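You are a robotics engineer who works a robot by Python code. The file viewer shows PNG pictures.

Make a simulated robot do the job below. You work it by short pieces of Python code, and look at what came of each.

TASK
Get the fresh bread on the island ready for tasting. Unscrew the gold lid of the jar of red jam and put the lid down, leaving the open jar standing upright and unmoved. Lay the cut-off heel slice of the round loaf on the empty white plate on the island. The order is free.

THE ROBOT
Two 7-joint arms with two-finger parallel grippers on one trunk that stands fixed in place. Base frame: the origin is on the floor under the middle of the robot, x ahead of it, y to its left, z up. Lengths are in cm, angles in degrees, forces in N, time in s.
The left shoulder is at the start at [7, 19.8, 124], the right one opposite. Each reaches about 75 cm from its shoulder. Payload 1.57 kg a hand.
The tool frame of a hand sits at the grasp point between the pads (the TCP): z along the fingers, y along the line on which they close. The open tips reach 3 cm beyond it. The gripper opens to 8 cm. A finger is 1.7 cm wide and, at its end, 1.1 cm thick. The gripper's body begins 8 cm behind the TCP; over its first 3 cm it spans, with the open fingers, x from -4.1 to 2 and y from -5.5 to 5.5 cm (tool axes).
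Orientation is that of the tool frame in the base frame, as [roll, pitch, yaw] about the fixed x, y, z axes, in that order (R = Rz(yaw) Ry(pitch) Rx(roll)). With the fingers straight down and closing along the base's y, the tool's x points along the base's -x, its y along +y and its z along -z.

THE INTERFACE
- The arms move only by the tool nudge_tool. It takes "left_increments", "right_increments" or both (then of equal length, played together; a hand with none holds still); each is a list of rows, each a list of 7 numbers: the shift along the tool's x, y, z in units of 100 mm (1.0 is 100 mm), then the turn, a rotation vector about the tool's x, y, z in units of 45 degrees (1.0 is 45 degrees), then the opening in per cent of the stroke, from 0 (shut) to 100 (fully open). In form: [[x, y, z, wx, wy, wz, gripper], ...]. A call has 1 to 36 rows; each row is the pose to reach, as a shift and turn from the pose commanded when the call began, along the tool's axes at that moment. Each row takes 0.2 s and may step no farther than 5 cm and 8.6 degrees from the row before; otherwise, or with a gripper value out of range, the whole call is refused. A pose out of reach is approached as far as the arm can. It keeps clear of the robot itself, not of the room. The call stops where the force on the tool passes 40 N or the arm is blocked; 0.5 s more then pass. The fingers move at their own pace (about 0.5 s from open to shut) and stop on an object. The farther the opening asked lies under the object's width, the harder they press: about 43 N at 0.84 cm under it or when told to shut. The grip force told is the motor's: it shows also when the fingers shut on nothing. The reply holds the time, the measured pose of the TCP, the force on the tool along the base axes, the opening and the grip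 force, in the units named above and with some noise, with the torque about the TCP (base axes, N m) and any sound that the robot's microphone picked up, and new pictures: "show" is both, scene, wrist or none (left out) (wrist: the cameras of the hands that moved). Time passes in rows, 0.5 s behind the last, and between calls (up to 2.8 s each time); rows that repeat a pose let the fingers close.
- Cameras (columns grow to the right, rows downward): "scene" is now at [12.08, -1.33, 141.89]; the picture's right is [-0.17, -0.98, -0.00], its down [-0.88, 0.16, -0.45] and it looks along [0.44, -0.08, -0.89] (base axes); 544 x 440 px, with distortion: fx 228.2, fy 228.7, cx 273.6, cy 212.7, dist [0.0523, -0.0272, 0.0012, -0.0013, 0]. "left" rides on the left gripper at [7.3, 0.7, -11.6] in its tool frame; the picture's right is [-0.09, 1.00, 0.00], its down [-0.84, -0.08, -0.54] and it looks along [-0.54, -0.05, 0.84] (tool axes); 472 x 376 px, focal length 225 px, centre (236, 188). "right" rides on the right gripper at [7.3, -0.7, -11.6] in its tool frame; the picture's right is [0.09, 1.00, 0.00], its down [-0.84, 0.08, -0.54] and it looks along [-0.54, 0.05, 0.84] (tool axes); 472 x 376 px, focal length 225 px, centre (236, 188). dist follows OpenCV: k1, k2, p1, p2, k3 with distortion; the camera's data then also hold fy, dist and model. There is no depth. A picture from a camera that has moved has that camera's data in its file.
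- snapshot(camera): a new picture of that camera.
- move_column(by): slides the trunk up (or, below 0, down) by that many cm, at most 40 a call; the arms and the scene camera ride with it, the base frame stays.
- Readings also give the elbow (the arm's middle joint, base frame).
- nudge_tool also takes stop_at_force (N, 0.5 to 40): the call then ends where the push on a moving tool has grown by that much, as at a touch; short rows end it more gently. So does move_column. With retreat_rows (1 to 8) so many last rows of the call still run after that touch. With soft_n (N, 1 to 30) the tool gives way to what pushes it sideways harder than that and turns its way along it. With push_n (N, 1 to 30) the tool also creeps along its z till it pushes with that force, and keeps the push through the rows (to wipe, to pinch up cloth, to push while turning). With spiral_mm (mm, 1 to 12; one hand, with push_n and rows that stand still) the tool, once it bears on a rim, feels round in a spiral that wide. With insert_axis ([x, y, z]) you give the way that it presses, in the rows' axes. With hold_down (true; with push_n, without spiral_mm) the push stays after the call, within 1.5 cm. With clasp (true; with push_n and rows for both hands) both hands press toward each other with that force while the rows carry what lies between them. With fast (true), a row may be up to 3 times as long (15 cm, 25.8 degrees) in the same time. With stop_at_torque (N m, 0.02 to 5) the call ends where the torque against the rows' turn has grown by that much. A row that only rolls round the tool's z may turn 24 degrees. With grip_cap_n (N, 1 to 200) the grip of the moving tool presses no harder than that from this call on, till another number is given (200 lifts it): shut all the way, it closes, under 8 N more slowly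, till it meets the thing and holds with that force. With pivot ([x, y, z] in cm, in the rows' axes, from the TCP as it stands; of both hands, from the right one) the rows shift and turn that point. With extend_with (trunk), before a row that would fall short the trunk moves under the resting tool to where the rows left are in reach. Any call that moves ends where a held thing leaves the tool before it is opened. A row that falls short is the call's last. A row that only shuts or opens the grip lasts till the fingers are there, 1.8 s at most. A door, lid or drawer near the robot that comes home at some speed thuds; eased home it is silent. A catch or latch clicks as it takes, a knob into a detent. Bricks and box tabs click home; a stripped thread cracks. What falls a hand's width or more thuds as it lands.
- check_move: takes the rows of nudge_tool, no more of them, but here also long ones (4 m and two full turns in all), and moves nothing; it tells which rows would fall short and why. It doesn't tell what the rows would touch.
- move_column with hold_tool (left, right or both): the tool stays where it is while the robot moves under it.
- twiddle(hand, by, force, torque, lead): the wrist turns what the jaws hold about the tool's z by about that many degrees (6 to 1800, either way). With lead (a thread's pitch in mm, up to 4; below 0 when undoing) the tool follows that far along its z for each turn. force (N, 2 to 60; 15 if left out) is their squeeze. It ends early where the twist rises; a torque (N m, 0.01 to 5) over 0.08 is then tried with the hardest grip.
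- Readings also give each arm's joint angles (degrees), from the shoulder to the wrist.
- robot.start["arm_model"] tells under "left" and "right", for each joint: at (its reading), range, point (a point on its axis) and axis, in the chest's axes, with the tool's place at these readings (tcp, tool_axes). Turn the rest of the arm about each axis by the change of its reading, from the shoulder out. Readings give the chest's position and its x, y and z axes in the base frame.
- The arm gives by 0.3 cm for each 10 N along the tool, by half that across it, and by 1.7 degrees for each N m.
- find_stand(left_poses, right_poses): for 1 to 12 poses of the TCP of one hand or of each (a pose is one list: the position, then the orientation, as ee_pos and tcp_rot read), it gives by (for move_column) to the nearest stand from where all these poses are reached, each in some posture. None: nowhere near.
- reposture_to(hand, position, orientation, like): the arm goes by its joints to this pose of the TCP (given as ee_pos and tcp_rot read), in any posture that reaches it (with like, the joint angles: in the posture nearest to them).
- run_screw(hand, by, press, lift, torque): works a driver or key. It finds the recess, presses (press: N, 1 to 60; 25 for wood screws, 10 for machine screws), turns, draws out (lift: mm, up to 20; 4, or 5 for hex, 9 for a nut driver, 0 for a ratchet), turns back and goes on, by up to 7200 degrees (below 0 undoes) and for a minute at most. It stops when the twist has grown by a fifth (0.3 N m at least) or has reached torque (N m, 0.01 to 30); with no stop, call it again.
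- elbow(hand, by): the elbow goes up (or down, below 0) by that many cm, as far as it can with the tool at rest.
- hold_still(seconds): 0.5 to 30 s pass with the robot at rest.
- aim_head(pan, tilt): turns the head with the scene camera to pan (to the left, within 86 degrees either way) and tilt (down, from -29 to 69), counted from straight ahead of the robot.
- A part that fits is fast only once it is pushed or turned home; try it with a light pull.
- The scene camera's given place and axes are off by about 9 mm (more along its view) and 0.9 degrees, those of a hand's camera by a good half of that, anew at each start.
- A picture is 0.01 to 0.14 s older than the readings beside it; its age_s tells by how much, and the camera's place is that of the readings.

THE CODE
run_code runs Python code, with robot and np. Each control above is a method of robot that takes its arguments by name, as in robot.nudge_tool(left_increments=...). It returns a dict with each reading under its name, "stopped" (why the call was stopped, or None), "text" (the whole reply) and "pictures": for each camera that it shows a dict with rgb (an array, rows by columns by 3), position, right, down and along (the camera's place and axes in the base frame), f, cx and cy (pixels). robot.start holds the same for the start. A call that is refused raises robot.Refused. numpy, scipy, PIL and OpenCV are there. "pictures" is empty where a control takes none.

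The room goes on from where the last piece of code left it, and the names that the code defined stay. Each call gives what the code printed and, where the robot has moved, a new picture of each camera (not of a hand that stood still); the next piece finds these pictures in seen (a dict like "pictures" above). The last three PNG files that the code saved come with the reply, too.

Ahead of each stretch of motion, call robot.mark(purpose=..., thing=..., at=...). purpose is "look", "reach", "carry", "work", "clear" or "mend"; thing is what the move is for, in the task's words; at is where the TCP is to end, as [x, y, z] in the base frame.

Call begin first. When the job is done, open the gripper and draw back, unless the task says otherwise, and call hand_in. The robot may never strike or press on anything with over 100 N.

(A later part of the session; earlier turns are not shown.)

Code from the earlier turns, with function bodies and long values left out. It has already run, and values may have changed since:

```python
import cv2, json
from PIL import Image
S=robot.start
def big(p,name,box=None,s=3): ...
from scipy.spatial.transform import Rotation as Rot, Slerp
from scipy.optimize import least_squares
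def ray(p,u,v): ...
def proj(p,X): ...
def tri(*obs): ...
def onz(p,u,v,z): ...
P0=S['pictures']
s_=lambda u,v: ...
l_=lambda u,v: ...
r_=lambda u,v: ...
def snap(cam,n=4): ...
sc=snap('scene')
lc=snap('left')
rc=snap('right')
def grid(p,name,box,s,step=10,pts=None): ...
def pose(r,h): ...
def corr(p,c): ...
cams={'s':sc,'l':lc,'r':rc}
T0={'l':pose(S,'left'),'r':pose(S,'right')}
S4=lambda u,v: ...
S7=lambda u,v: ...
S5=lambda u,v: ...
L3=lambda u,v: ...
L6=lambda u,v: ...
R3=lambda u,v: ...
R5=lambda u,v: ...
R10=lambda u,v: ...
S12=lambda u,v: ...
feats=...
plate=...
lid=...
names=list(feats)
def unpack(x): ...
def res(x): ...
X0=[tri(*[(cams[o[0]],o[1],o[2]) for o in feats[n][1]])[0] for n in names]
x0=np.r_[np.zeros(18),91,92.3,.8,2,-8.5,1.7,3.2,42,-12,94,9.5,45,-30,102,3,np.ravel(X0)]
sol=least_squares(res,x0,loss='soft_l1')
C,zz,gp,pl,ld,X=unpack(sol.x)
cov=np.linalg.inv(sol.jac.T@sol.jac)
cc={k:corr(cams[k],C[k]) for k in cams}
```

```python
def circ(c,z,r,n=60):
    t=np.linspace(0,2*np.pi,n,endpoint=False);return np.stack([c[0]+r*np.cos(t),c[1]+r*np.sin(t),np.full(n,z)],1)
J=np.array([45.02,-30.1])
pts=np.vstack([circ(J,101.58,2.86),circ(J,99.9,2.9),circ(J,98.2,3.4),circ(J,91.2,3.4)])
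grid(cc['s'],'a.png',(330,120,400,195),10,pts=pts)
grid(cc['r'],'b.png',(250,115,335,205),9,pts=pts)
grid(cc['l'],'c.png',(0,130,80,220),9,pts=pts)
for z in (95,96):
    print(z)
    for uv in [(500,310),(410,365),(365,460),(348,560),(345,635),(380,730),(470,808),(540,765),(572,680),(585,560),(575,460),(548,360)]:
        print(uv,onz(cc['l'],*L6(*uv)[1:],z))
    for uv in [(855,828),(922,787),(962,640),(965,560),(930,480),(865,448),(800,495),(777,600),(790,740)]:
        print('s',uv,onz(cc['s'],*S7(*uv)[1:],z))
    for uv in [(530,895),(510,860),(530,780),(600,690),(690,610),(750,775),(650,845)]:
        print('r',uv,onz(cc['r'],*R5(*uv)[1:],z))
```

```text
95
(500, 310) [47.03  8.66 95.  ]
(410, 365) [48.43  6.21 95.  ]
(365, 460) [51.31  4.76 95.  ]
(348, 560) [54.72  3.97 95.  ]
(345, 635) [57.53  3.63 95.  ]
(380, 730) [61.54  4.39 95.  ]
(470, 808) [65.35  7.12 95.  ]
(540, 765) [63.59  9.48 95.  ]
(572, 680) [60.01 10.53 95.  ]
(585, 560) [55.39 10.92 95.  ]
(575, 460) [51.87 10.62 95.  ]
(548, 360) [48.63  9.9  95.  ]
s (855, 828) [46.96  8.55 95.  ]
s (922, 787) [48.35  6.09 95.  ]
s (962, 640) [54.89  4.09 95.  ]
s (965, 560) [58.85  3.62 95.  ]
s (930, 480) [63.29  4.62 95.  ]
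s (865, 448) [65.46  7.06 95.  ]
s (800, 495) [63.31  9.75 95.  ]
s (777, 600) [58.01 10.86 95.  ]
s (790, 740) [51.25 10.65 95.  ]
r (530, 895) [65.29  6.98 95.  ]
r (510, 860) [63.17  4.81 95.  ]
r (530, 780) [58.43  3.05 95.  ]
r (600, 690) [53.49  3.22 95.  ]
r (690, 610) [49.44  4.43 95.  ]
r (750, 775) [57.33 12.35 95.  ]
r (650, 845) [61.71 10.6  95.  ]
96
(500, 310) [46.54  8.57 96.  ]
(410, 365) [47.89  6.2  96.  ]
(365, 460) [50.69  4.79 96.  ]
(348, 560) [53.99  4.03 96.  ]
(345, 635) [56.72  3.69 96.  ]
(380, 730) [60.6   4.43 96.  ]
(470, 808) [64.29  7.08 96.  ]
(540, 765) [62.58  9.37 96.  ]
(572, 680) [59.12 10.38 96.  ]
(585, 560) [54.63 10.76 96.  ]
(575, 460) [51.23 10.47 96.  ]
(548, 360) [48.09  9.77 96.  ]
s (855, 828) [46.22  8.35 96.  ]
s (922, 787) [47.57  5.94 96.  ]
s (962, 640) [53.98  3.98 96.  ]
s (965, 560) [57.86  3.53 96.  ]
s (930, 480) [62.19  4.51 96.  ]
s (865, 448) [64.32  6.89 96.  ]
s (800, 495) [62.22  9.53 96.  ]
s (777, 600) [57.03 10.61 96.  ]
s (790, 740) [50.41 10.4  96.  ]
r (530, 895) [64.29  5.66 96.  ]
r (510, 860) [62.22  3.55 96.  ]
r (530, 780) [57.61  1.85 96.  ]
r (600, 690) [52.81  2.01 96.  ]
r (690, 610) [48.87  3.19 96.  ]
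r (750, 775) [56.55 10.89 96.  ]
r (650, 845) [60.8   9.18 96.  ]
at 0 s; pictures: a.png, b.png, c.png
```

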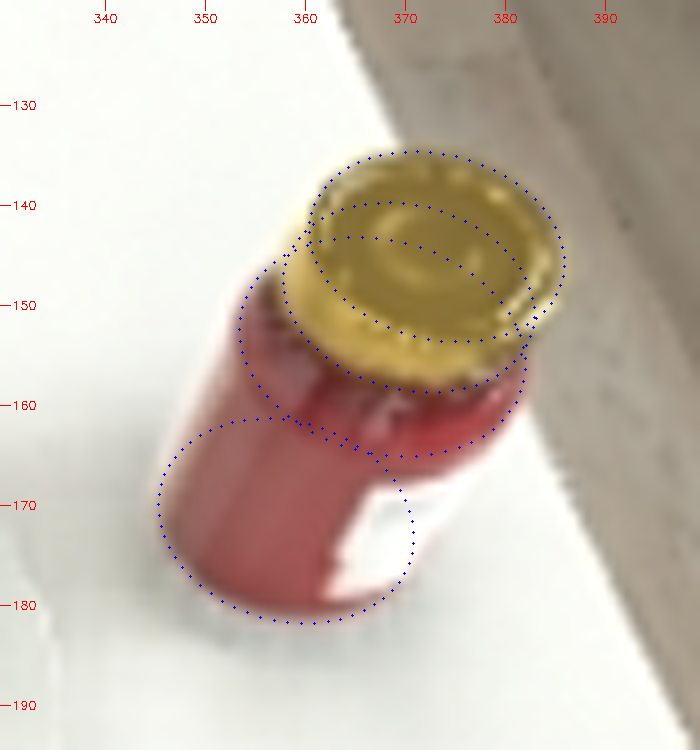

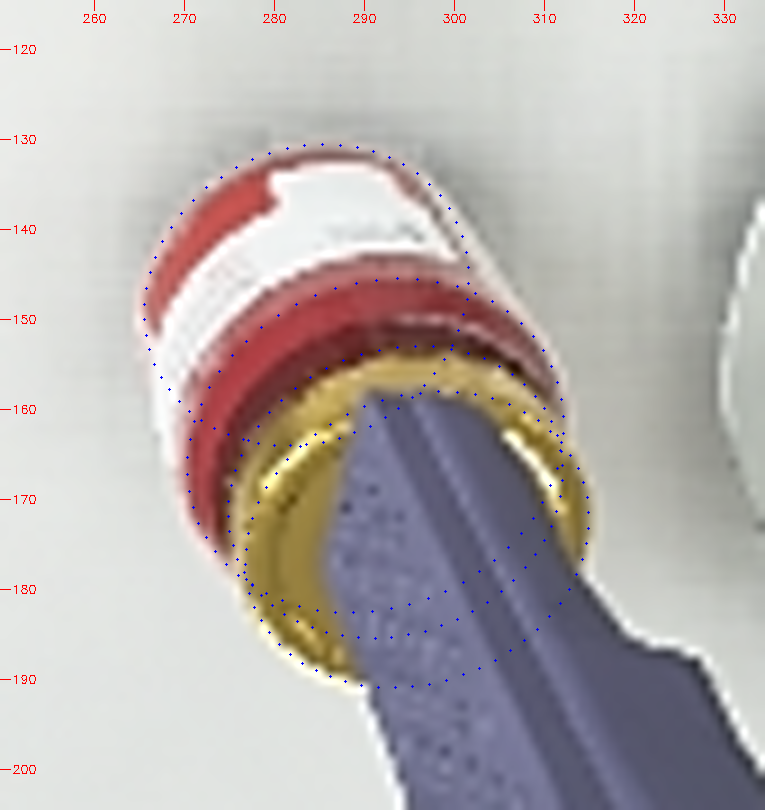

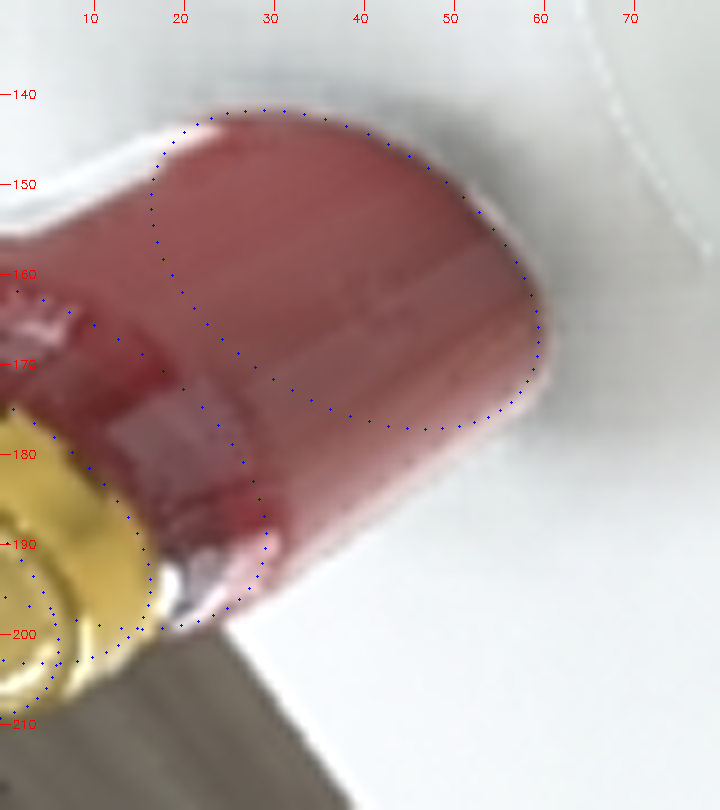

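```python
from scipy.interpolate import PchipInterpolator, CubicSpline
def Rz(a): return Rot.from_euler('z',a,degrees=True).as_matrix()
def Ry(a): return Rot.from_euler('y',a,degrees=True).as_matrix()
DOWN=np.diag([-1.,1,-1])
def ori(yaw,lean=0): return Rz(yaw)@Ry(-lean)@DOWN
last=S
cmd={h:list(pose(S,h))+[100.] for h in ('left','right')}
def dense(h,wps,start=None):
    st=start or cmd[h]
    W=[st]+[[np.array(w[0],float),w[1],w[2]] for w in wps]
    d=[0]
    for a,b in zip(W[:-1],W[1:]):
        d.append(d[-1]+max(np.linalg.norm(b[0]-a[0]),np.degrees(Rot.from_matrix(a[1].T@b[1]).magnitude())/2.5,1e-3))
    d=np.array(d);s=np.linspace(0,d[-1],600)
    P=PchipInterpolator(d,[w[0] for w in W])(s)
    Rr=Slerp(d,Rot.from_matrix([w[1] for w in W]))(s)
    G=np.interp(s,d,[w[2] for w in W])
    return P,Rr,G
def path(h,wps,v=3.0,w=7.5,n=None,start=None):
    P,Rr,G=dense(h,wps,start)
    c=np.r_[0,np.cumsum(np.maximum(np.maximum(np.linalg.norm(np.diff(P,axis=0),axis=1)/v,np.degrees((Rr[:-1].inv()*Rr[1:]).magnitude())/w),1e-6))]
    if n is None: n=int(np.ceil(c[-1]+1.4))
    sp=np.ones(n)
    if n>=4: sp[0]=.5;sp[-2]=.75;sp[-1]=.35
    t=np.cumsum(sp)/sp.sum()*c[-1]
    idx=np.clip(np.searchsorted(c,t-1e-9),0,len(c)-1);idx[-1]=len(c)-1
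    return [[P[i],Rr[int(i)].as_matrix(),float(G[i])] for i in idx]
def rows(h,ps):
    p0,R0,_=cmd[h]
    return [[float(x) for x in np.r_[R0.T@(np.array(p)-p0)/10,np.degrees(Rot.from_matrix(R0.T@R).as_rotvec())/45,g]] for p,R,g in ps]
def run(left=None,right=None,**kw):
    global last
    a={h+'_increments':rows(h,ps) for h,ps in (('left',left),('right',right)) if ps}
    r=robot.nudge_tool(**a,**kw);last=r
    for h,ps in (('left',left),('right',right)):
        if ps:
            p,R=pose(r,h)
            print(h,'err',p-ps[-1][0],np.degrees(Rot.from_matrix(R@ps[-1][1].T).as_rotvec()))
            cmd[h]=[p,R,ps[-1][2]] if r['stopped'] else [np.array(ps[-1][0],float),ps[-1][1],ps[-1][2]]
    print(r['text']);return r
def chk(left=None,right=None):
    a={h+'_increments':rows(h,ps) for h,ps in (('left',left),('right',right)) if ps}
    print(robot.check_move(**a)['text'])
AM=S['arm_model']
def fk(h,q,r=None):
    r=r or last;m=AM[h];R=np.eye(3);t=np.zeros(3);pts=[]
    for i in range(7):
        p=np.array(m['point'][i]);a=np.array(m['axis'][i]);pts.append(R@p+t)
        Ri=Rot.from_rotvec(a/np.linalg.norm(a)*np.radians(q[i]-m['at'][i])).as_matrix()
        t=t+R@(p-Ri@p);R=R@Ri
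    A=np.array(r['chest axes']).T;c=np.array(r['chest position'])
    return c+A@(R@np.array(m['tcp'])+t),A@R@np.array(m['tool_axes']).T,np.array([c+A@p for p in pts])
print(fk('left',S['left_joint angles'])[:2])
Rs=ori(-5)
Rj=ori(-37,65);Jg=np.array([45.05,-30.05,95.8])-1.0*Rj[:,2]
chk(left=[[(55.6,7.4,103),Rs,100],[(55.8,7.4,96),Rs,100],[(54,5,103),Rs,100],[(42.2,-12.1,102),Rs,100],[(42.2,-12.1,95),Rs,100],[(42.2,-12.1,102),Rs,100],[(38,-18,104),ori(-20,35),100],[Jg-9*Rj[:,2],Rj,100],[Jg,Rj,100]])
chk(right=[[(40,-35,115),ori(-60),100],[(45,-30,110),ori(-120),100],[(45,-30,103),ori(-120),100]]+[[(45,-30,103),ori(a),100] for a in range(-90,211,30)])
```

```text
(array([ 38.51,   5.26, 116.19]), array([[-1., -0.,  0.],
       [-0.,  1., -0.],
       [-0., -0., -1.]]))
left hand would fall short: row 9 (row 9: the arm would meet the robot's body; short by 1.0 cm and 0.0 degrees; another posture of the arm reaches the last pose; with extend_with the robot looks for a place from which the rows are in reach)
every row is in reach
at 0 s; pictures: scene
```

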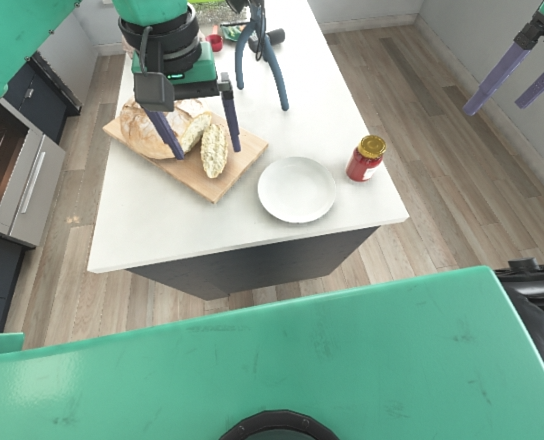

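```python
pre=[[(55.6,7.4,103),Rs,100],[(55.8,7.4,96),Rs,100],[(54,5,103),Rs,100],[(42.2,-12.1,102),Rs,100],[(42.2,-12.1,95),Rs,100],[(42.2,-12.1,102),Rs,100]]
for yaw in (-30,-37,-42,-47,-55):
  for lean in (55,60,65):
    Rj=ori(yaw,lean);Jg=np.array([45.05,-30.05,95.8])-1.0*Rj[:,2]
    print(yaw,lean,end=' ');chk(left=pre+[[(38,-18,104),ori(-20,35),100],[Jg-9*Rj[:,2],Rj,100],[Jg-4*Rj[:,2],Rj,100],[Jg,Rj,100]])
# size of the hand camera's box, seen from the head
p,R=T0['l']
def cambox(p,R,h='left'):
    sg=1 if h=='left' else -1
    o=np.array([7.3,.7*sg,-11.6]);r_=np.array([-.09*sg,1,0]);d_=np.array([-.84,-.08*sg,-.54]);a_=np.array([-.54,-.05*sg,.84])
    return np.array([p+R@(o+i*r_+j*d_+k*a_) for i in (-2.1,2.1) for j in (-2.1,2.1) for k in (0,-2.3)])
grid(cc['s'],'a.png',(100,0,260,170),6,pts=cambox(p,R))
```

```text
-30 55 left hand would fall short: row 10 (row 10: the arm would meet the robot's body; short by 4.1 cm and 0.0 degrees; the last pose is in reach with the trunk moved by -10.0 cm; with extend_with the robot looks for a place from which the rows are in reach)
-30 60 left hand would fall short: row 10 (row 10: the arm would meet the robot's body; short by 3.9 cm and 0.0 degrees; the last pose is in reach with the trunk moved by -10.0 cm; with extend_with the robot looks for a place from which the rows are in reach)
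-30 65 left hand would fall short: row 9, 10 (row 9: the arm would meet the robot's body; short by 0.8 cm and 0.0 degrees; the last pose is in reach with the trunk moved by -10.0 cm; with extend_with the robot looks for a place from which the rows are in reach)
-37 55 every row is in reach
-37 60 every row is in reach
-37 65 left hand would fall short: row 10 (row 10: the arm would meet the robot's body; short by 1.1 cm and 0.0 degrees; another posture of the arm reaches the last pose; with extend_with the robot looks for a place from which the rows are in reach)
-42 55 every row is in reach
-42 60 every row is in reach
-42 65 every row is in reach
-47 55 every row is in reach
-47 60 every row is in reach
-47 65 every row is in reach
-55 55 every row is in reach
-55 60 every row is in reach
-55 65 every row is in reach
at 0 s; pictures: scene, a.png
```

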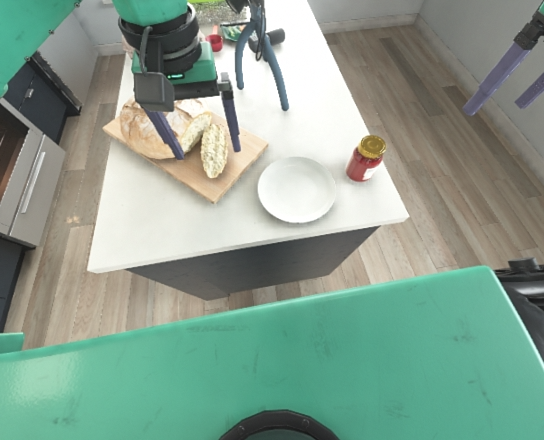

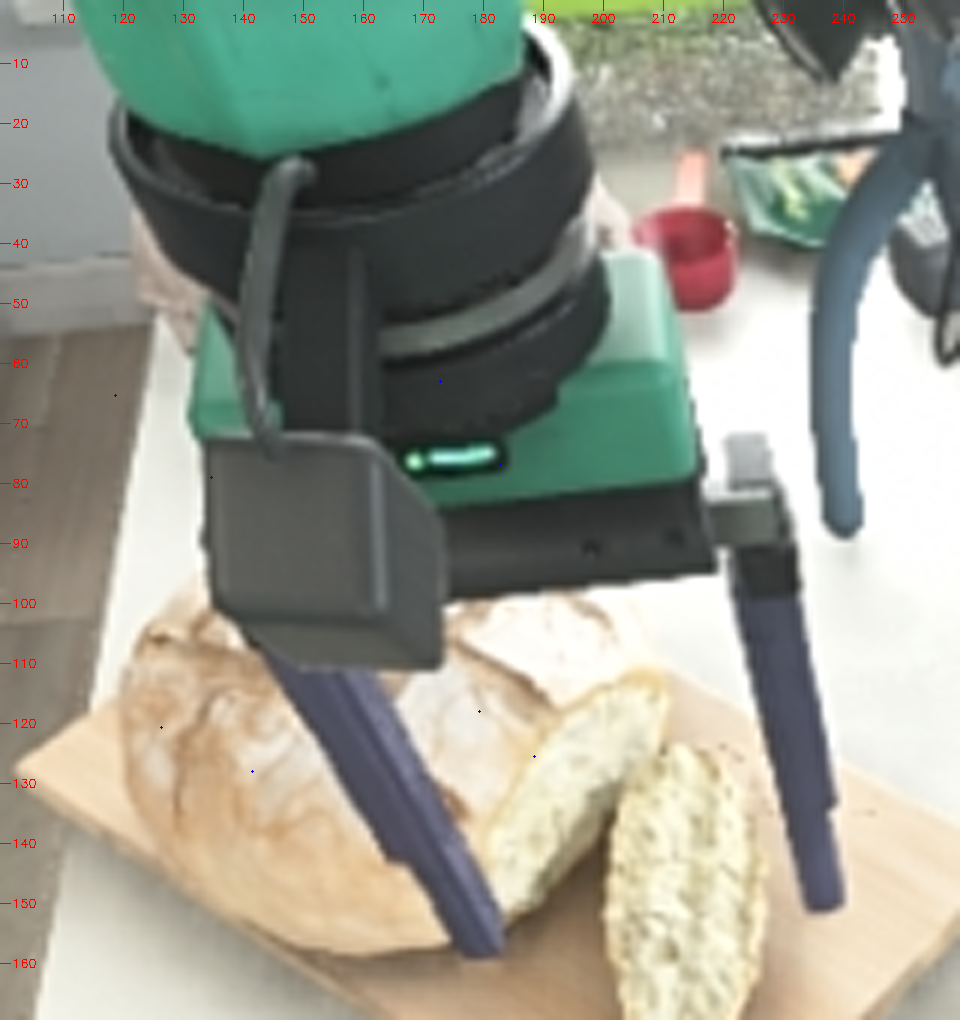

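```python
robot.mark(purpose='reach',thing='heel slice',at=[55.8,7.4,96])
r=run(left=path('left',[[(52,7.0,107.5),ori(-4),100],[(55.7,7.4,101),Rs,100]],v=3.2))
```

```text
left err [-0.08  0.07  0.17] [ 0.4  -0.03  0.2 ]
t: 3.0
left_ee_pos: [55.62, 7.47, 101.17]
left_tcp_rot: [179.6, 0.0, 175.2]
left_wrist_force: [0.4, 0.3, 0.8]
left_torque: [0.0, 0.03, 0.0]
left_gripper_width: 8.03
left_grip_force: 0.1
left_joint angles: [88.3, 15.6, -90.4, 44.6, -90.9, 88.2, -155.8]
left_elbow: [31.66, 23.79, 123.35]
right_ee_pos: [36.07, -40.27, 119.94]
right_tcp_rot: [179.9, -0.2, -179.9]
right_wrist_force: [-0.7, -0.2, 0.8]
right_torque: [-0.01, 0.01, 0.0]
right_gripper_width: 8.02
right_grip_force: 0.2
right_joint angles: [13.3, 103.1, 13.0, 111.4, 112.8, -109.1, 25.2]
right_elbow: [8.04, -44.09, 130.78]
left joints allow a turn about the tool's z of: [10.0, -330.0]
trunk travel left (down, up): [-81.4, 12.6]
chest position: [0.36, -0.15, 123.93]
chest axes: [[1.0, 0.0, -0.0026], [0.0, 1.0, 0.0011], [0.0026, -0.0011, 1.0]]
head pan, tilt: [-10.0, 63.2]
at 3 s; pictures: scene, left
```

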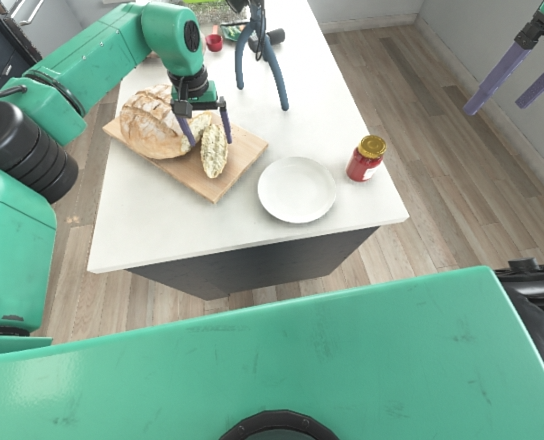

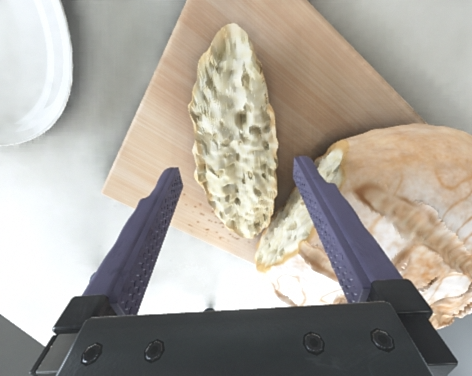

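```python
l1=corr(snap('left',2),C['l'])
def fingerpts(p,R,w=4):
    return np.array([p+R@np.array([x,y,z]) for x in np.linspace(-.85,.85,5) for y in (-w-1.3,-w,w,w+1.3) for z in (.5,3)])
grid(l1,'a.png',(140,0,380,290),4,pts=fingerpts(np.array([55.8,7.4,96]),Rs))
grid(cc['l'],'b.png',(225,150,315,270),10)
print(tri((l1,256,133),(cc['l'],*L6(492,500)[1:])))
print(tri((l1,102,193),(cc['l'],*L6(18,628)[1:])))
print(tri((l1,232,23),(cc['l'],*L6(500,310)[1:])))
```

```text
(array([56.2 ,  9.06, 90.2 ]), [0.44, 0.44])
(array([58.74, -7.43, 92.18]), [0.2, 0.2])
(array([47.2 ,  8.74, 94.64]), [0.05, 0.05])
at 3 s; pictures: a.png, b.png
```

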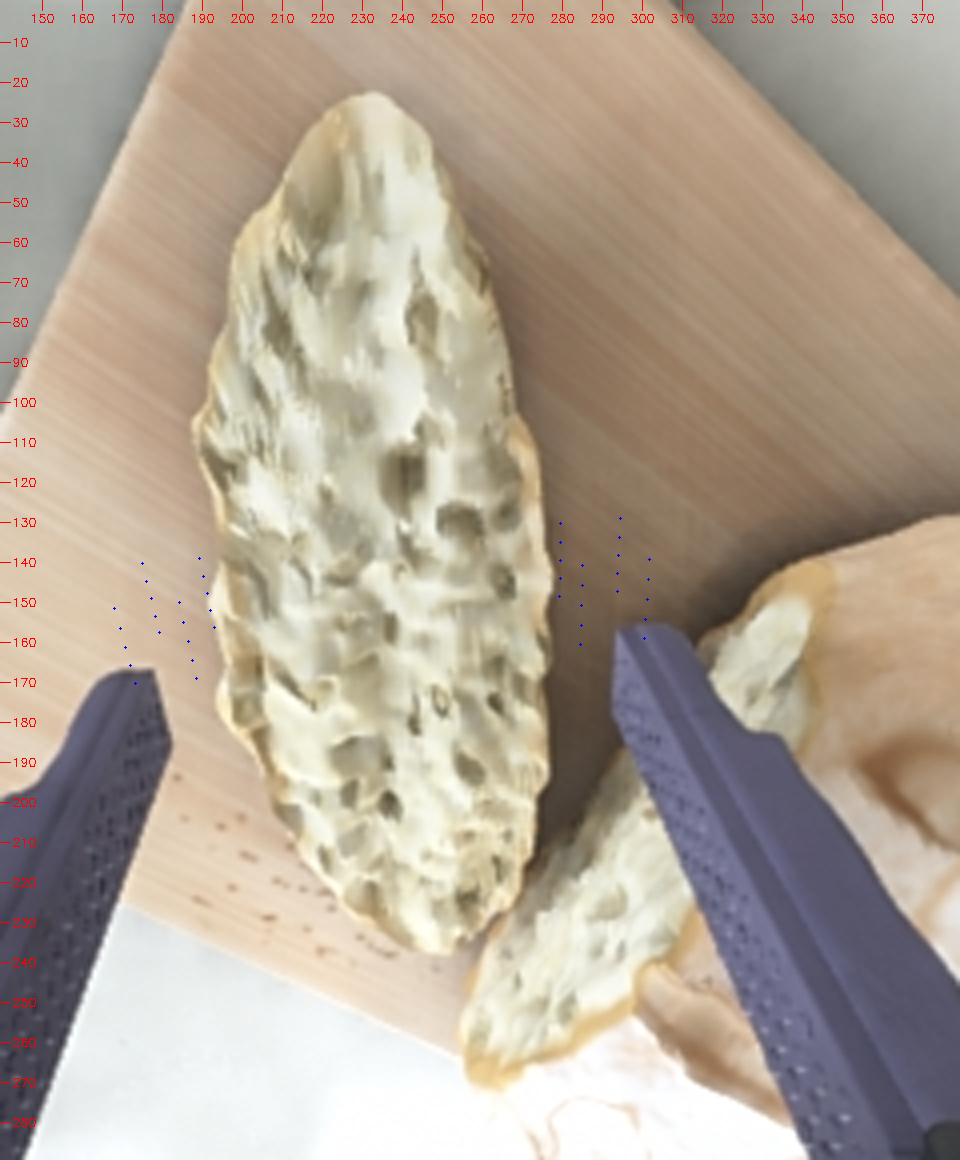

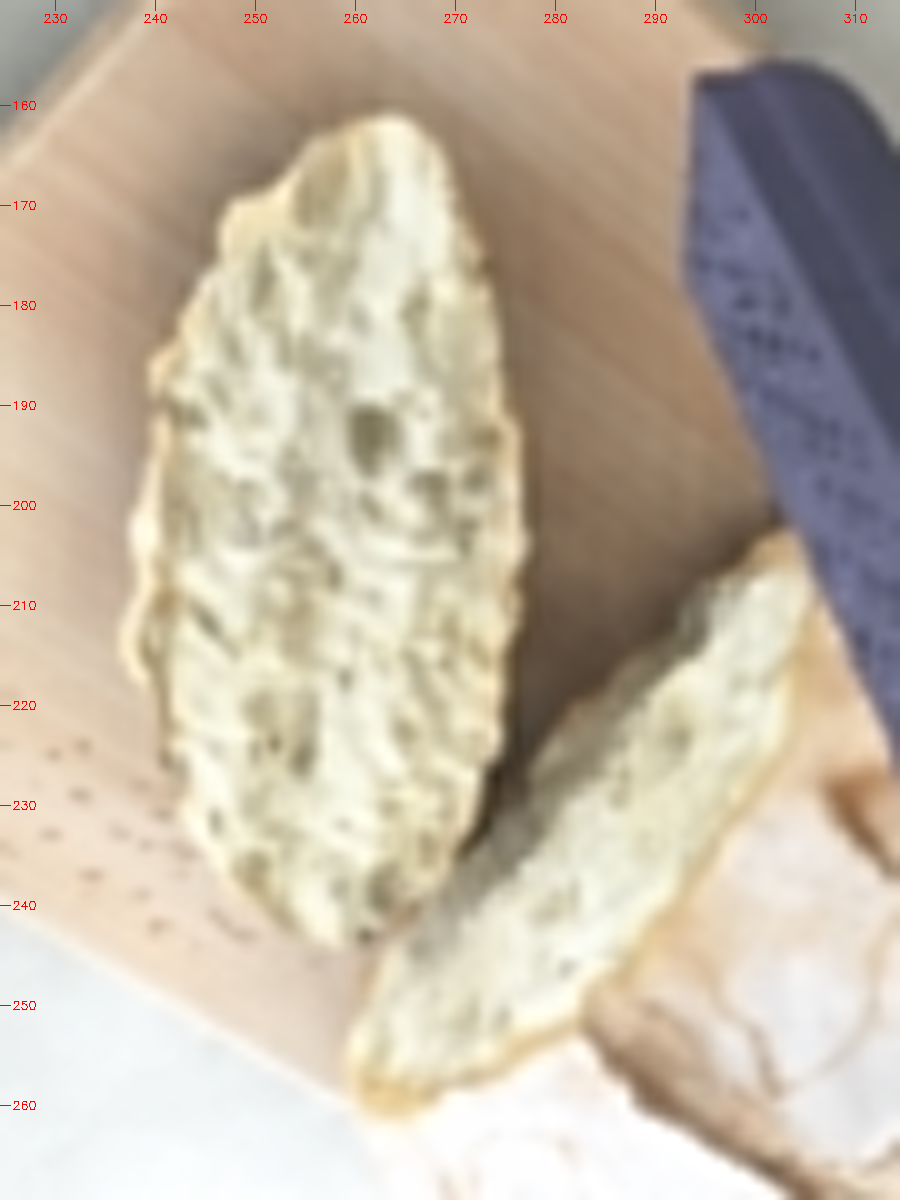

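```python
for a,b in [((241,118),(262,193)),((277.5,143),(277,203.5)),((192,151),(237.3,203)),((193.5,174),(236.3,213.5)),((250,238),(259,244.5)),((187.5,107),(239.3,187))]:
    print(tri((l1,*a),(cc['l'],*b)))
G=np.array([55.8,7.3,95.8])
r=run(left=[[(55.8,7.3,z),Rs,100] for z in (99.5,98,96.6,95.8)],stop_at_force=5)
if not r['stopped']:
    r=run(left=[[G,Rs,0]],grip_cap_n=10)
```

```text
(array([53.08,  8.35, 94.95]), [0.0, 0.0])
(array([55.63, 10.94, 94.87]), [0.0, 0.0])
(array([55.11,  3.87, 94.57]), [0.05, 0.05])
(array([56.96,  3.53, 95.19]), [0.02, 0.02])
(array([64.61,  7.28, 95.93]), [0.1, 0.1])
(array([51.58,  4.56, 94.81]), [0.0, 0.0])
left err [-0.22  0.1   0.11] [ 0.4  -0.03  0.2 ]
t: 5.5
left_ee_pos: [55.58, 7.4, 95.91]
left_tcp_rot: [179.6, 0.0, 175.2]
left_wrist_force: [-0.2, 0.5, 0.0]
left_torque: [0.01, 0.0, 0.0]
left_gripper_width: 8.03
left_grip_force: 0.2
left_joint angles: [83.0, 13.8, -91.7, 41.1, -92.3, 82.6, -157.2]
left_elbow: [31.52, 23.08, 120.67]
right_ee_pos: [36.08, -40.27, 119.94]
right_tcp_rot: [179.9, -0.2, -179.9]
right_wrist_force: [0.6, 0.4, -0.1]
right_torque: [-0.03, 0.01, 0.02]
right_gripper_width: 8.02
right_grip_force: 0.0
right_joint angles: [13.3, 103.1, 13.0, 111.4, 112.8, -109.1, 25.2]
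right_elbow: [8.04, -44.09, 130.78]
left joints allow a turn about the tool's z of: [10.0, -330.0]
trunk travel left (down, up): [-81.4, 12.6]
chest position: [0.36, -0.15, 123.93]
chest axes: [[1.0, 0.0, -0.0027], [0.0, 1.0, 0.0011], [0.0027, -0.0011, 1.0]]
head pan, tilt: [-10.0, 63.2]
left err [-0.19  0.14  0.16] [ 0.19 -0.12  0.1 ]
t: 11.3
left_ee_pos: [55.61, 7.44, 95.96]
left_tcp_rot: [179.8, 0.1, 175.1]
left_wrist_force: [-0.4, -0.3, 1.8]
left_mean force: [0.16, 0.1, 0.51]
left_torque: [0.02, 0.0, 0.01]
left_gripper_width: 1.79
left_grip_force: 6.5
left_joint angles: [83.0, 14.3, -91.6, 41.9, -92.3, 82.5, -157.2]
left_elbow: [31.7, 23.46, 120.9]
right_ee_pos: [36.07, -40.29, 119.94]
right_tcp_rot: [179.9, -0.2, -179.9]
right_wrist_force: [-0.1, 0.8, 0.2]
right_mean force: [-0.02, -0.06, 0.0]
right_torque: [-0.01, 0.01, -0.01]
right_gripper_width: 8.02
right_grip_force: 0.1
right_joint angles: [13.3, 103.1, 13.1, 111.4, 112.8, -109.0, 25.2]
right_elbow: [8.04, -44.09, 130.78]
left joints allow a turn about the tool's z of: [10.0, -330.0]
trunk travel left (down, up): [-81.4, 12.6]
chest position: [0.35, -0.17, 123.93]
chest axes: [[1.0, 0.0, -0.0026], [0.0, 1.0, 0.0012], [0.0026, -0.0012, 1.0]]
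head pan, tilt: [-10.0, 63.2]
at 11 s; pictures: scene, left
```

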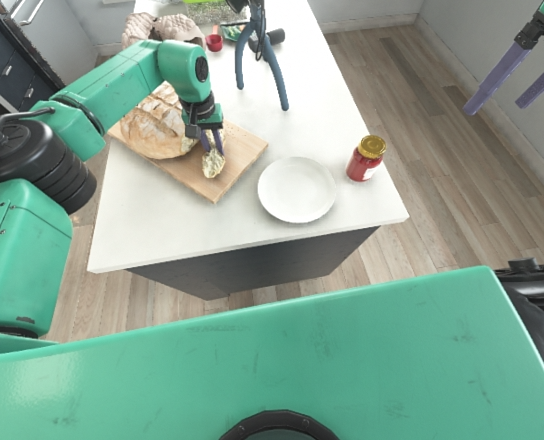

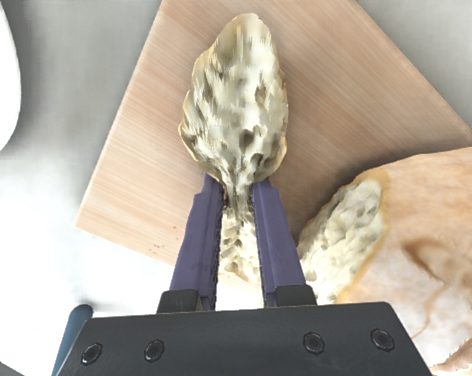

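```python
robot.mark(purpose='mend',thing='heel slice',at=list(G))
r=run(left=[[G,Rs,g] for g in (35,48,60)])
big(r['pictures'].get('left') or robot.snapshot(camera='left')['pictures']['left'],'a.png',(120,0,380,320),3)
```

```text
left err [-0.18  0.16  0.14] [ 0.3  -0.03 -0.  ]
t: 12.2
left_ee_pos: [55.62, 7.46, 95.94]
left_tcp_rot: [179.7, 0.0, 175.0]
left_wrist_force: [-0.2, 0.5, 0.0]
left_mean force: [0.05, 0.36, 0.33]
left_torque: [0.03, 0.03, -0.02]
left_gripper_width: 4.79
left_grip_force: 0.0
left_joint angles: [83.0, 14.0, -91.7, 41.4, -92.3, 82.7, -157.4]
left_elbow: [31.45, 22.96, 120.79]
right_ee_pos: [36.07, -40.27, 119.95]
right_tcp_rot: [179.9, -0.2, -179.9]
right_wrist_force: [-0.1, -0.8, 0.7]
right_mean force: [0.24, 0.15, -0.03]
right_torque: [0.0, -0.04, -0.02]
right_gripper_width: 8.02
right_grip_force: 0.1
right_joint angles: [13.3, 103.1, 13.0, 111.4, 112.8, -109.1, 25.2]
right_elbow: [8.04, -44.09, 130.78]
left joints allow a turn about the tool's z of: [10.0, -330.0]
trunk travel left (down, up): [-81.4, 12.6]
chest position: [0.36, -0.16, 123.93]
chest axes: [[1.0, 0.0, -0.0027], [0.0, 1.0, 0.0011], [0.0027, -0.0011, 1.0]]
head pan, tilt: [-10.0, 63.2]
at 12 s; pictures: scene, left, a.png
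```

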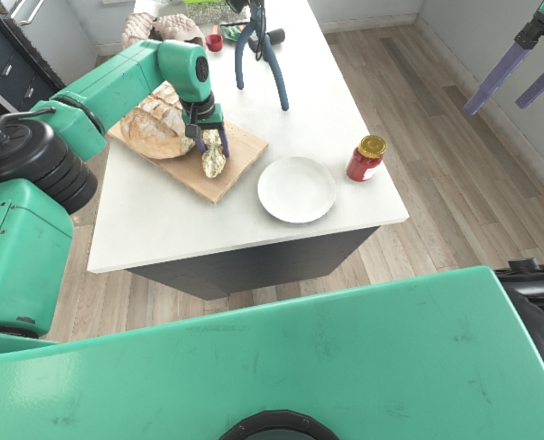

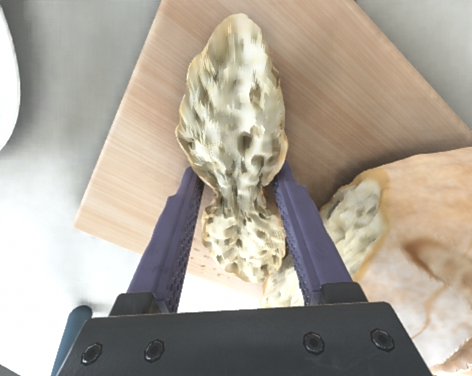

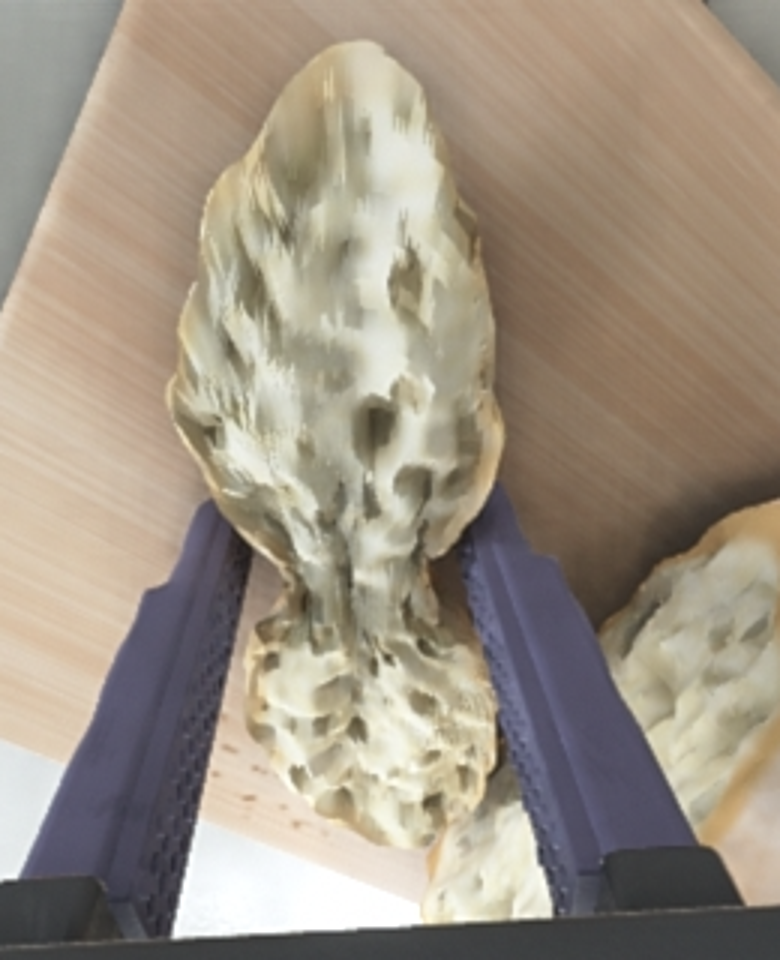

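```python
ims=[]
for i in range(3):
    r=robot.hold_still(seconds=2.0);print(r['t'],r['left_gripper_width'],r['left_grip_force'],r.get('left_mean force'))
    ims.append(robot.snapshot(camera='left')['pictures']['left']['rgb'][0:320,150:330])
big(np.hstack(ims),'a.png',None,3)
```

```text
14.2 4.79 0.0 [-0.11, -0.06, -0.07]
16.2 4.79 0.1 [0.13, 0.07, 0.1]
18.2 4.79 0.1 [-0.01, 0.14, -0.01]
at 18 s; pictures: scene, a.png
```

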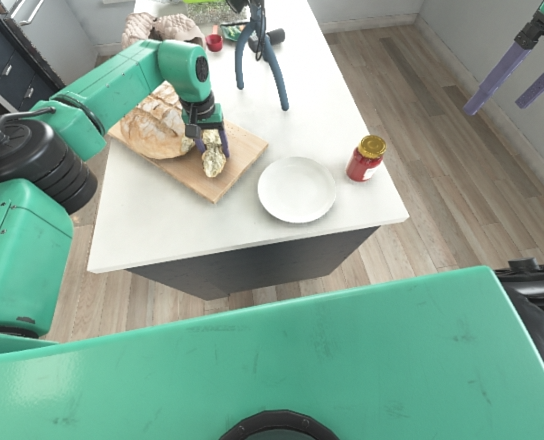

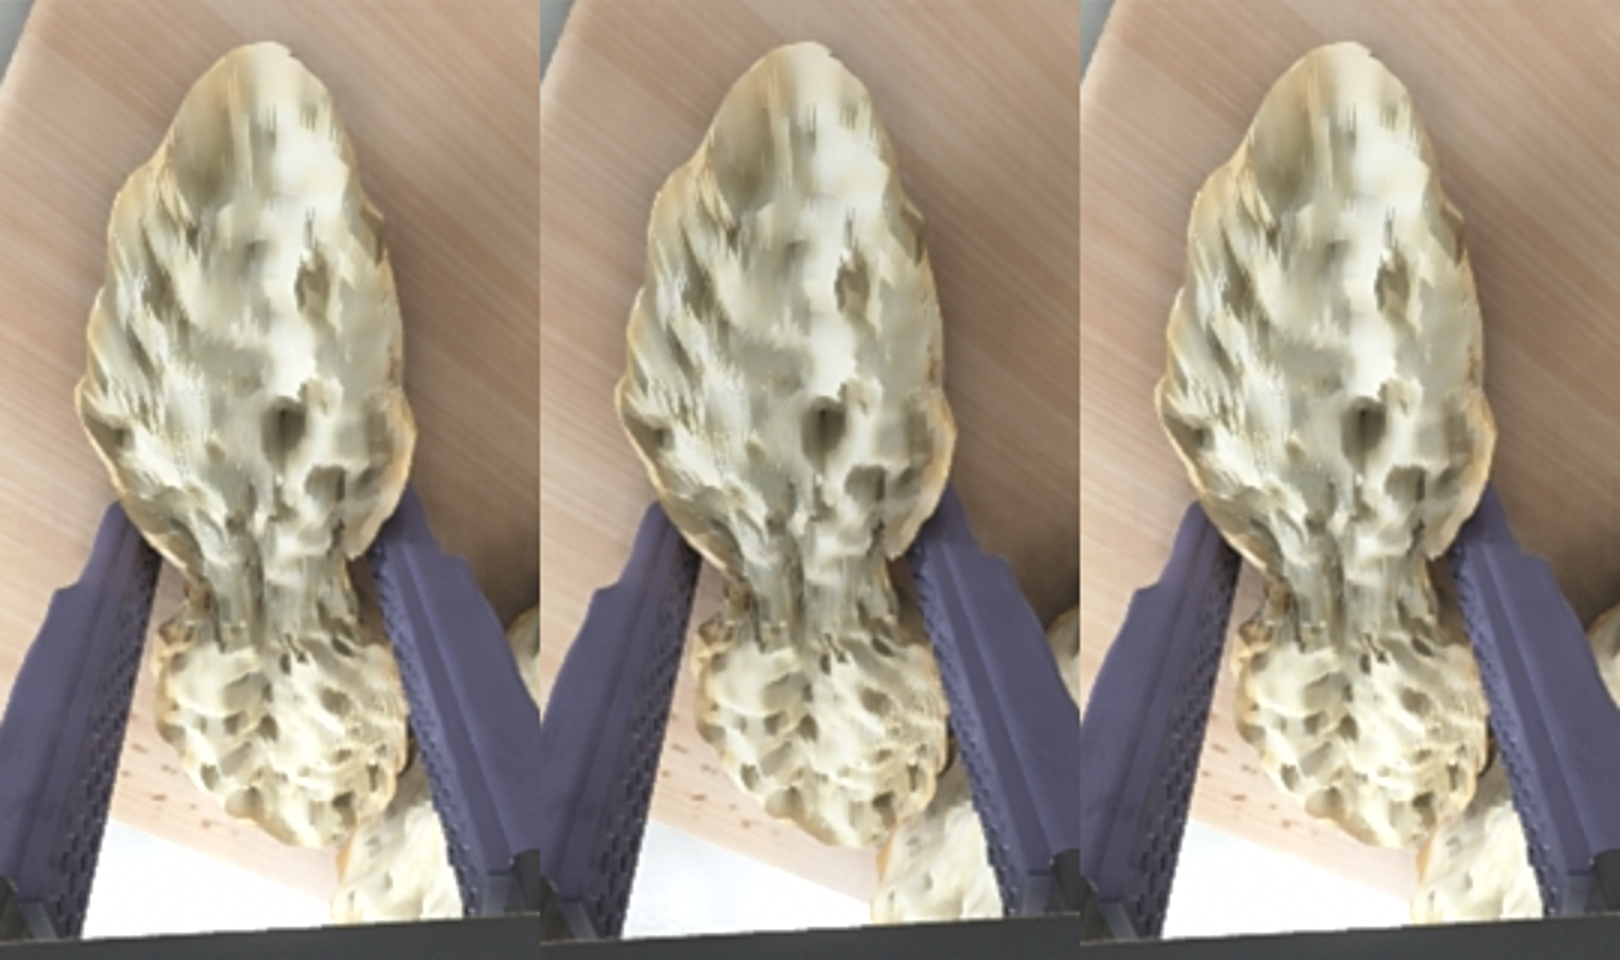

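```python
def brief(r,hs=('left','right')):
    print('t',r['t'],'stopped',r['stopped'])
    for l in r['text'].split('\n'):
        if l.startswith(('t:','chest','head','trunk')): continue
        if l.startswith(('left','right')) and not l.startswith(tuple(hs)): continue
        print('  ',l)
def run(left=None,right=None,both=False,**kw):
    global last
    a={h+'_increments':rows(h,ps) for h,ps in (('left',left),('right',right)) if ps}
    r=robot.nudge_tool(**a,**kw);last=r;hs=[]
    for h,ps in (('left',left),('right',right)):
        if ps:
            p,R=pose(r,h);hs.append(h)
            print(h,'err',p-ps[-1][0],np.degrees(Rot.from_matrix(R@ps[-1][1].T).as_rotvec()))
            cmd[h]=[p,R,ps[-1][2]] if r['stopped'] else [np.array(ps[-1][0],float),ps[-1][1],ps[-1][2]]
    brief(r,('left','right') if both else hs);return r
gs=28
robot.mark(purpose='mend',thing='heel slice',at=list(G))
r=run(left=[[G,Rs,g] for g in (42,gs)])
if r['left_grip_force']>1.0:
    robot.mark(purpose='carry',thing='heel slice',at=[42.3,-12.1,95])
    r=run(left=path('left',[[(54.8,7.0,98),Rs,gs],[(53,5.5,101),Rs,gs]],v=1.8))
```

```text
left err [-0.03  0.01  0.02] [ 0.39 -0.13 -0.1 ]
t 20.6 stopped None
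   left_ee_pos: [55.77, 7.31, 95.82]
   left_tcp_rot: [179.6, 0.1, 174.9]
   left_wrist_force: [-1.0, -0.3, 1.9]
   left_mean force: [-0.1, 0.24, 0.19]
   left_torque: [0.03, 0.01, 0.02]
   left_gripper_width: 2.29
   left_grip_force: 4.9
   left_joint angles: [83.0, 13.9, -91.7, 41.4, -92.4, 82.5, -157.3]
   left_elbow: [31.55, 23.12, 120.98]
   left joints allow a turn about the tool's z of: [10.0, -330.0]
left err [-0.1   0.07  0.16] [ 0.38 -0.23 -0.1 ]
t 22.0 stopped None
   left_ee_pos: [52.9, 5.57, 101.16]
   left_tcp_rot: [179.6, 0.2, 174.9]
   left_wrist_force: [-0.8, -0.5, -0.2]
   left_torque: [-0.02, -0.04, -0.01]
   left_gripper_width: 2.26
   left_grip_force: 4.0
   left_joint angles: [88.3, 18.4, -90.4, 55.4, -91.3, 88.1, -148.1]
   left_elbow: [31.7, 25.5, 123.37]
   left joints allow a turn about the tool's z of: [20.0, -320.0]
at 22 s; pictures: scene, left
```

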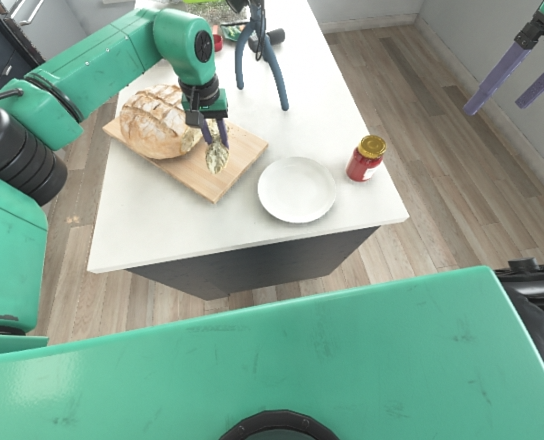

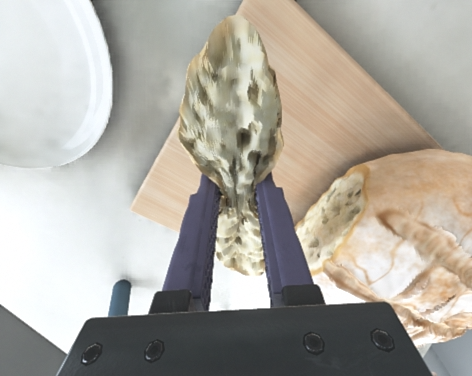

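```python
Rp=ori(-30);Pp=np.array([41.85,-12.4])
ps=path('left',[[(46,-5.5,101.2),ori(-20),gs],[(42.0,-12.2,98.8),Rp,gs],[(*Pp,96.5),Rp,gs]],v=2.8)
c=robot.check_move(left_increments=rows('left',ps))['text'];print(c)
if 'every row' in c:
    r=run(left=ps)
    l2=corr(snap('left',2),C['l']);s2=corr(snap('scene',2),C['s'])
    grid(l2,'a.png',(60,0,420,320),3,step=20,pts=circ(pl,pl[2],pl[3],120))
    grid(s2,'b.png',(230,100,410,240),5,pts=circ(pl,pl[2],pl[3],120))
```

```text
every row is in reach
left err [2.59 4.33 4.54] [ 0.58 -0.18  6.8 ]
t 23.6 stopped stopped in row 7 (left hand): the held thing left the tool; the commanded pose is now the measured one
   left_ee_pos: [44.44, -8.07, 101.04]
   left_tcp_rot: [179.4, -0.1, 156.8]
   left_wrist_force: [0.6, -0.3, -0.2]
   left_torque: [0.01, 0.02, -0.01]
   left_gripper_width: 2.27
   left_grip_force: 3.0
   left_joint angles: [88.1, 2.2, -90.8, 61.6, -91.7, 88.6, -143.7]
   left_elbow: [31.95, 17.81, 123.09]
   left joints allow a turn about the tool's z of: [20.0, -310.0]
   stopped in row 7 (left hand): the held thing left the tool; the commanded pose is now the measured one
at 24 s; pictures: scene, left, a.png, b.png
```

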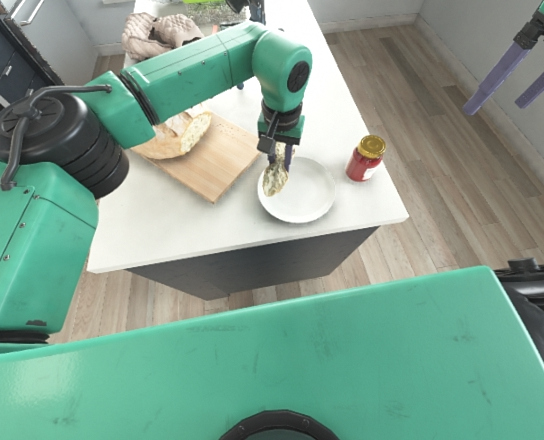

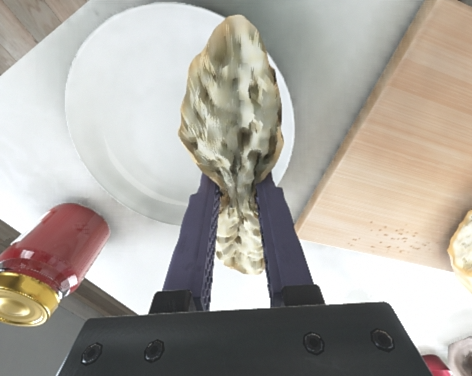

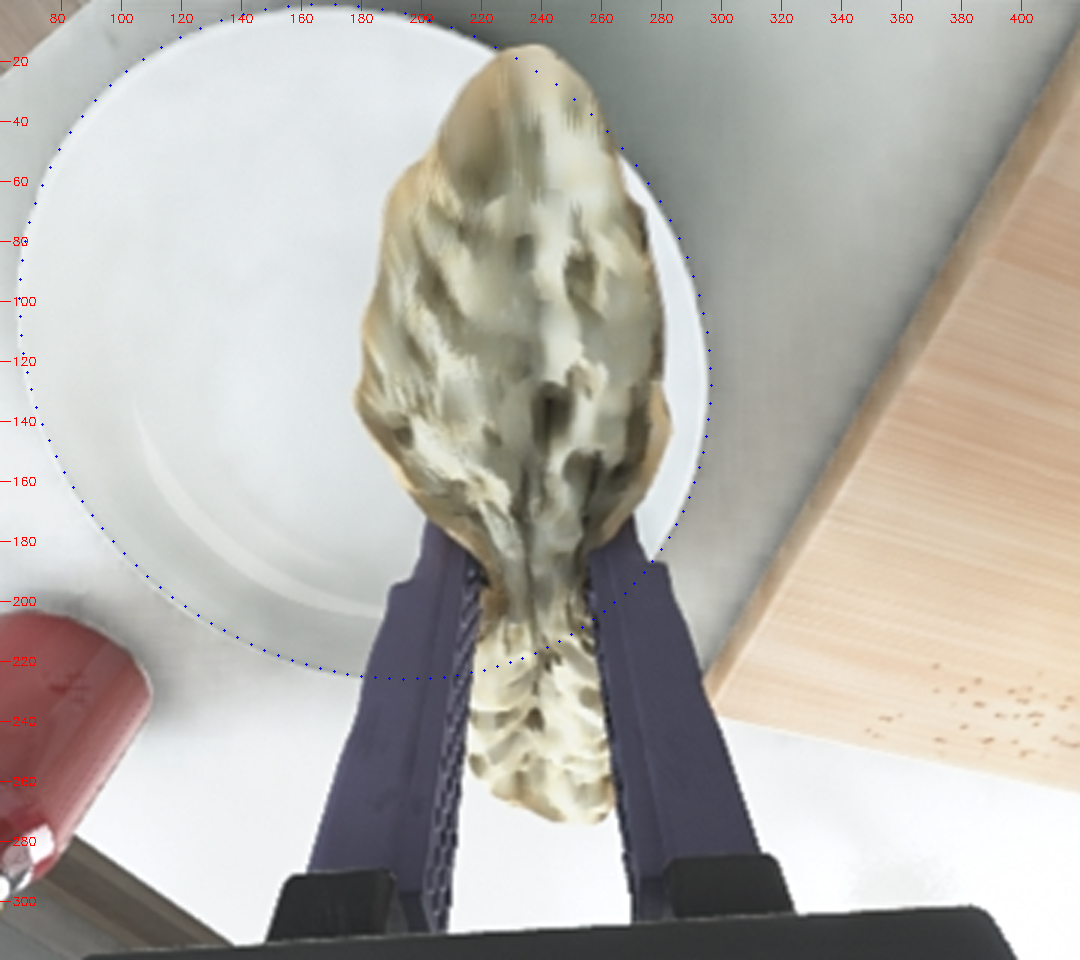

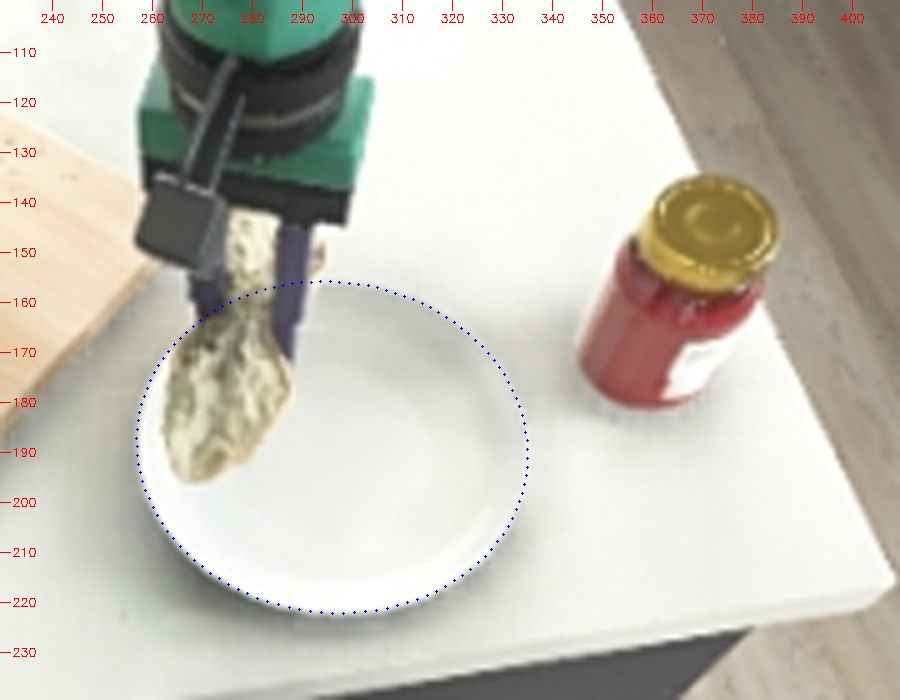

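```python
Pp=np.array([41.9,-12.3])
robot.mark(purpose='carry',thing='heel slice',at=[*Pp,94.9])
r=run(left=path('left',[[(42.1,-12.0,98.8),Rp,gs],[(*Pp,96.2),Rp,gs]],v=2.4))
if not r['stopped']:
    r=run(left=[[(*Pp,z),Rp,gs] for z in (95.8,95.45,95.15,94.9)],stop_at_force=2)
```

```text
left err [-0.05  0.11 -0.13] [-0.14 -0.04  0.1 ]
t 25.3 stopped None
   left_ee_pos: [41.85, -12.19, 96.07]
   left_tcp_rot: [-179.9, 0.1, 150.1]
   left_wrist_force: [-0.6, -0.3, -1.5]
   left_torque: [0.02, -0.02, -0.02]
   left_gripper_width: 2.27
   left_grip_force: 3.1
   left_joint angles: [82.9, -5.5, -93.9, 57.2, -94.3, 83.2, -146.6]
   left_elbow: [31.72, 14.65, 120.66]
   left joints allow a turn about the tool's z of: [20.0, -320.0]
left err [-0.16 -0.04  0.05] [-0.1  -0.17  0.1 ]
t 26.5 stopped None
   left_ee_pos: [41.74, -12.34, 94.95]
   left_tcp_rot: [180.0, 0.2, 150.1]
   left_wrist_force: [0.5, 1.0, 0.2]
   left_torque: [0.01, -0.01, 0.0]
   left_gripper_width: 2.27
   left_grip_force: 2.9
   left_joint angles: [81.6, -6.1, -94.7, 56.2, -95.0, 81.9, -146.9]
   left_elbow: [31.32, 14.1, 120.3]
   left joints allow a turn about the tool's z of: [20.0, -320.0]
at 26 s; pictures: scene, left
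```

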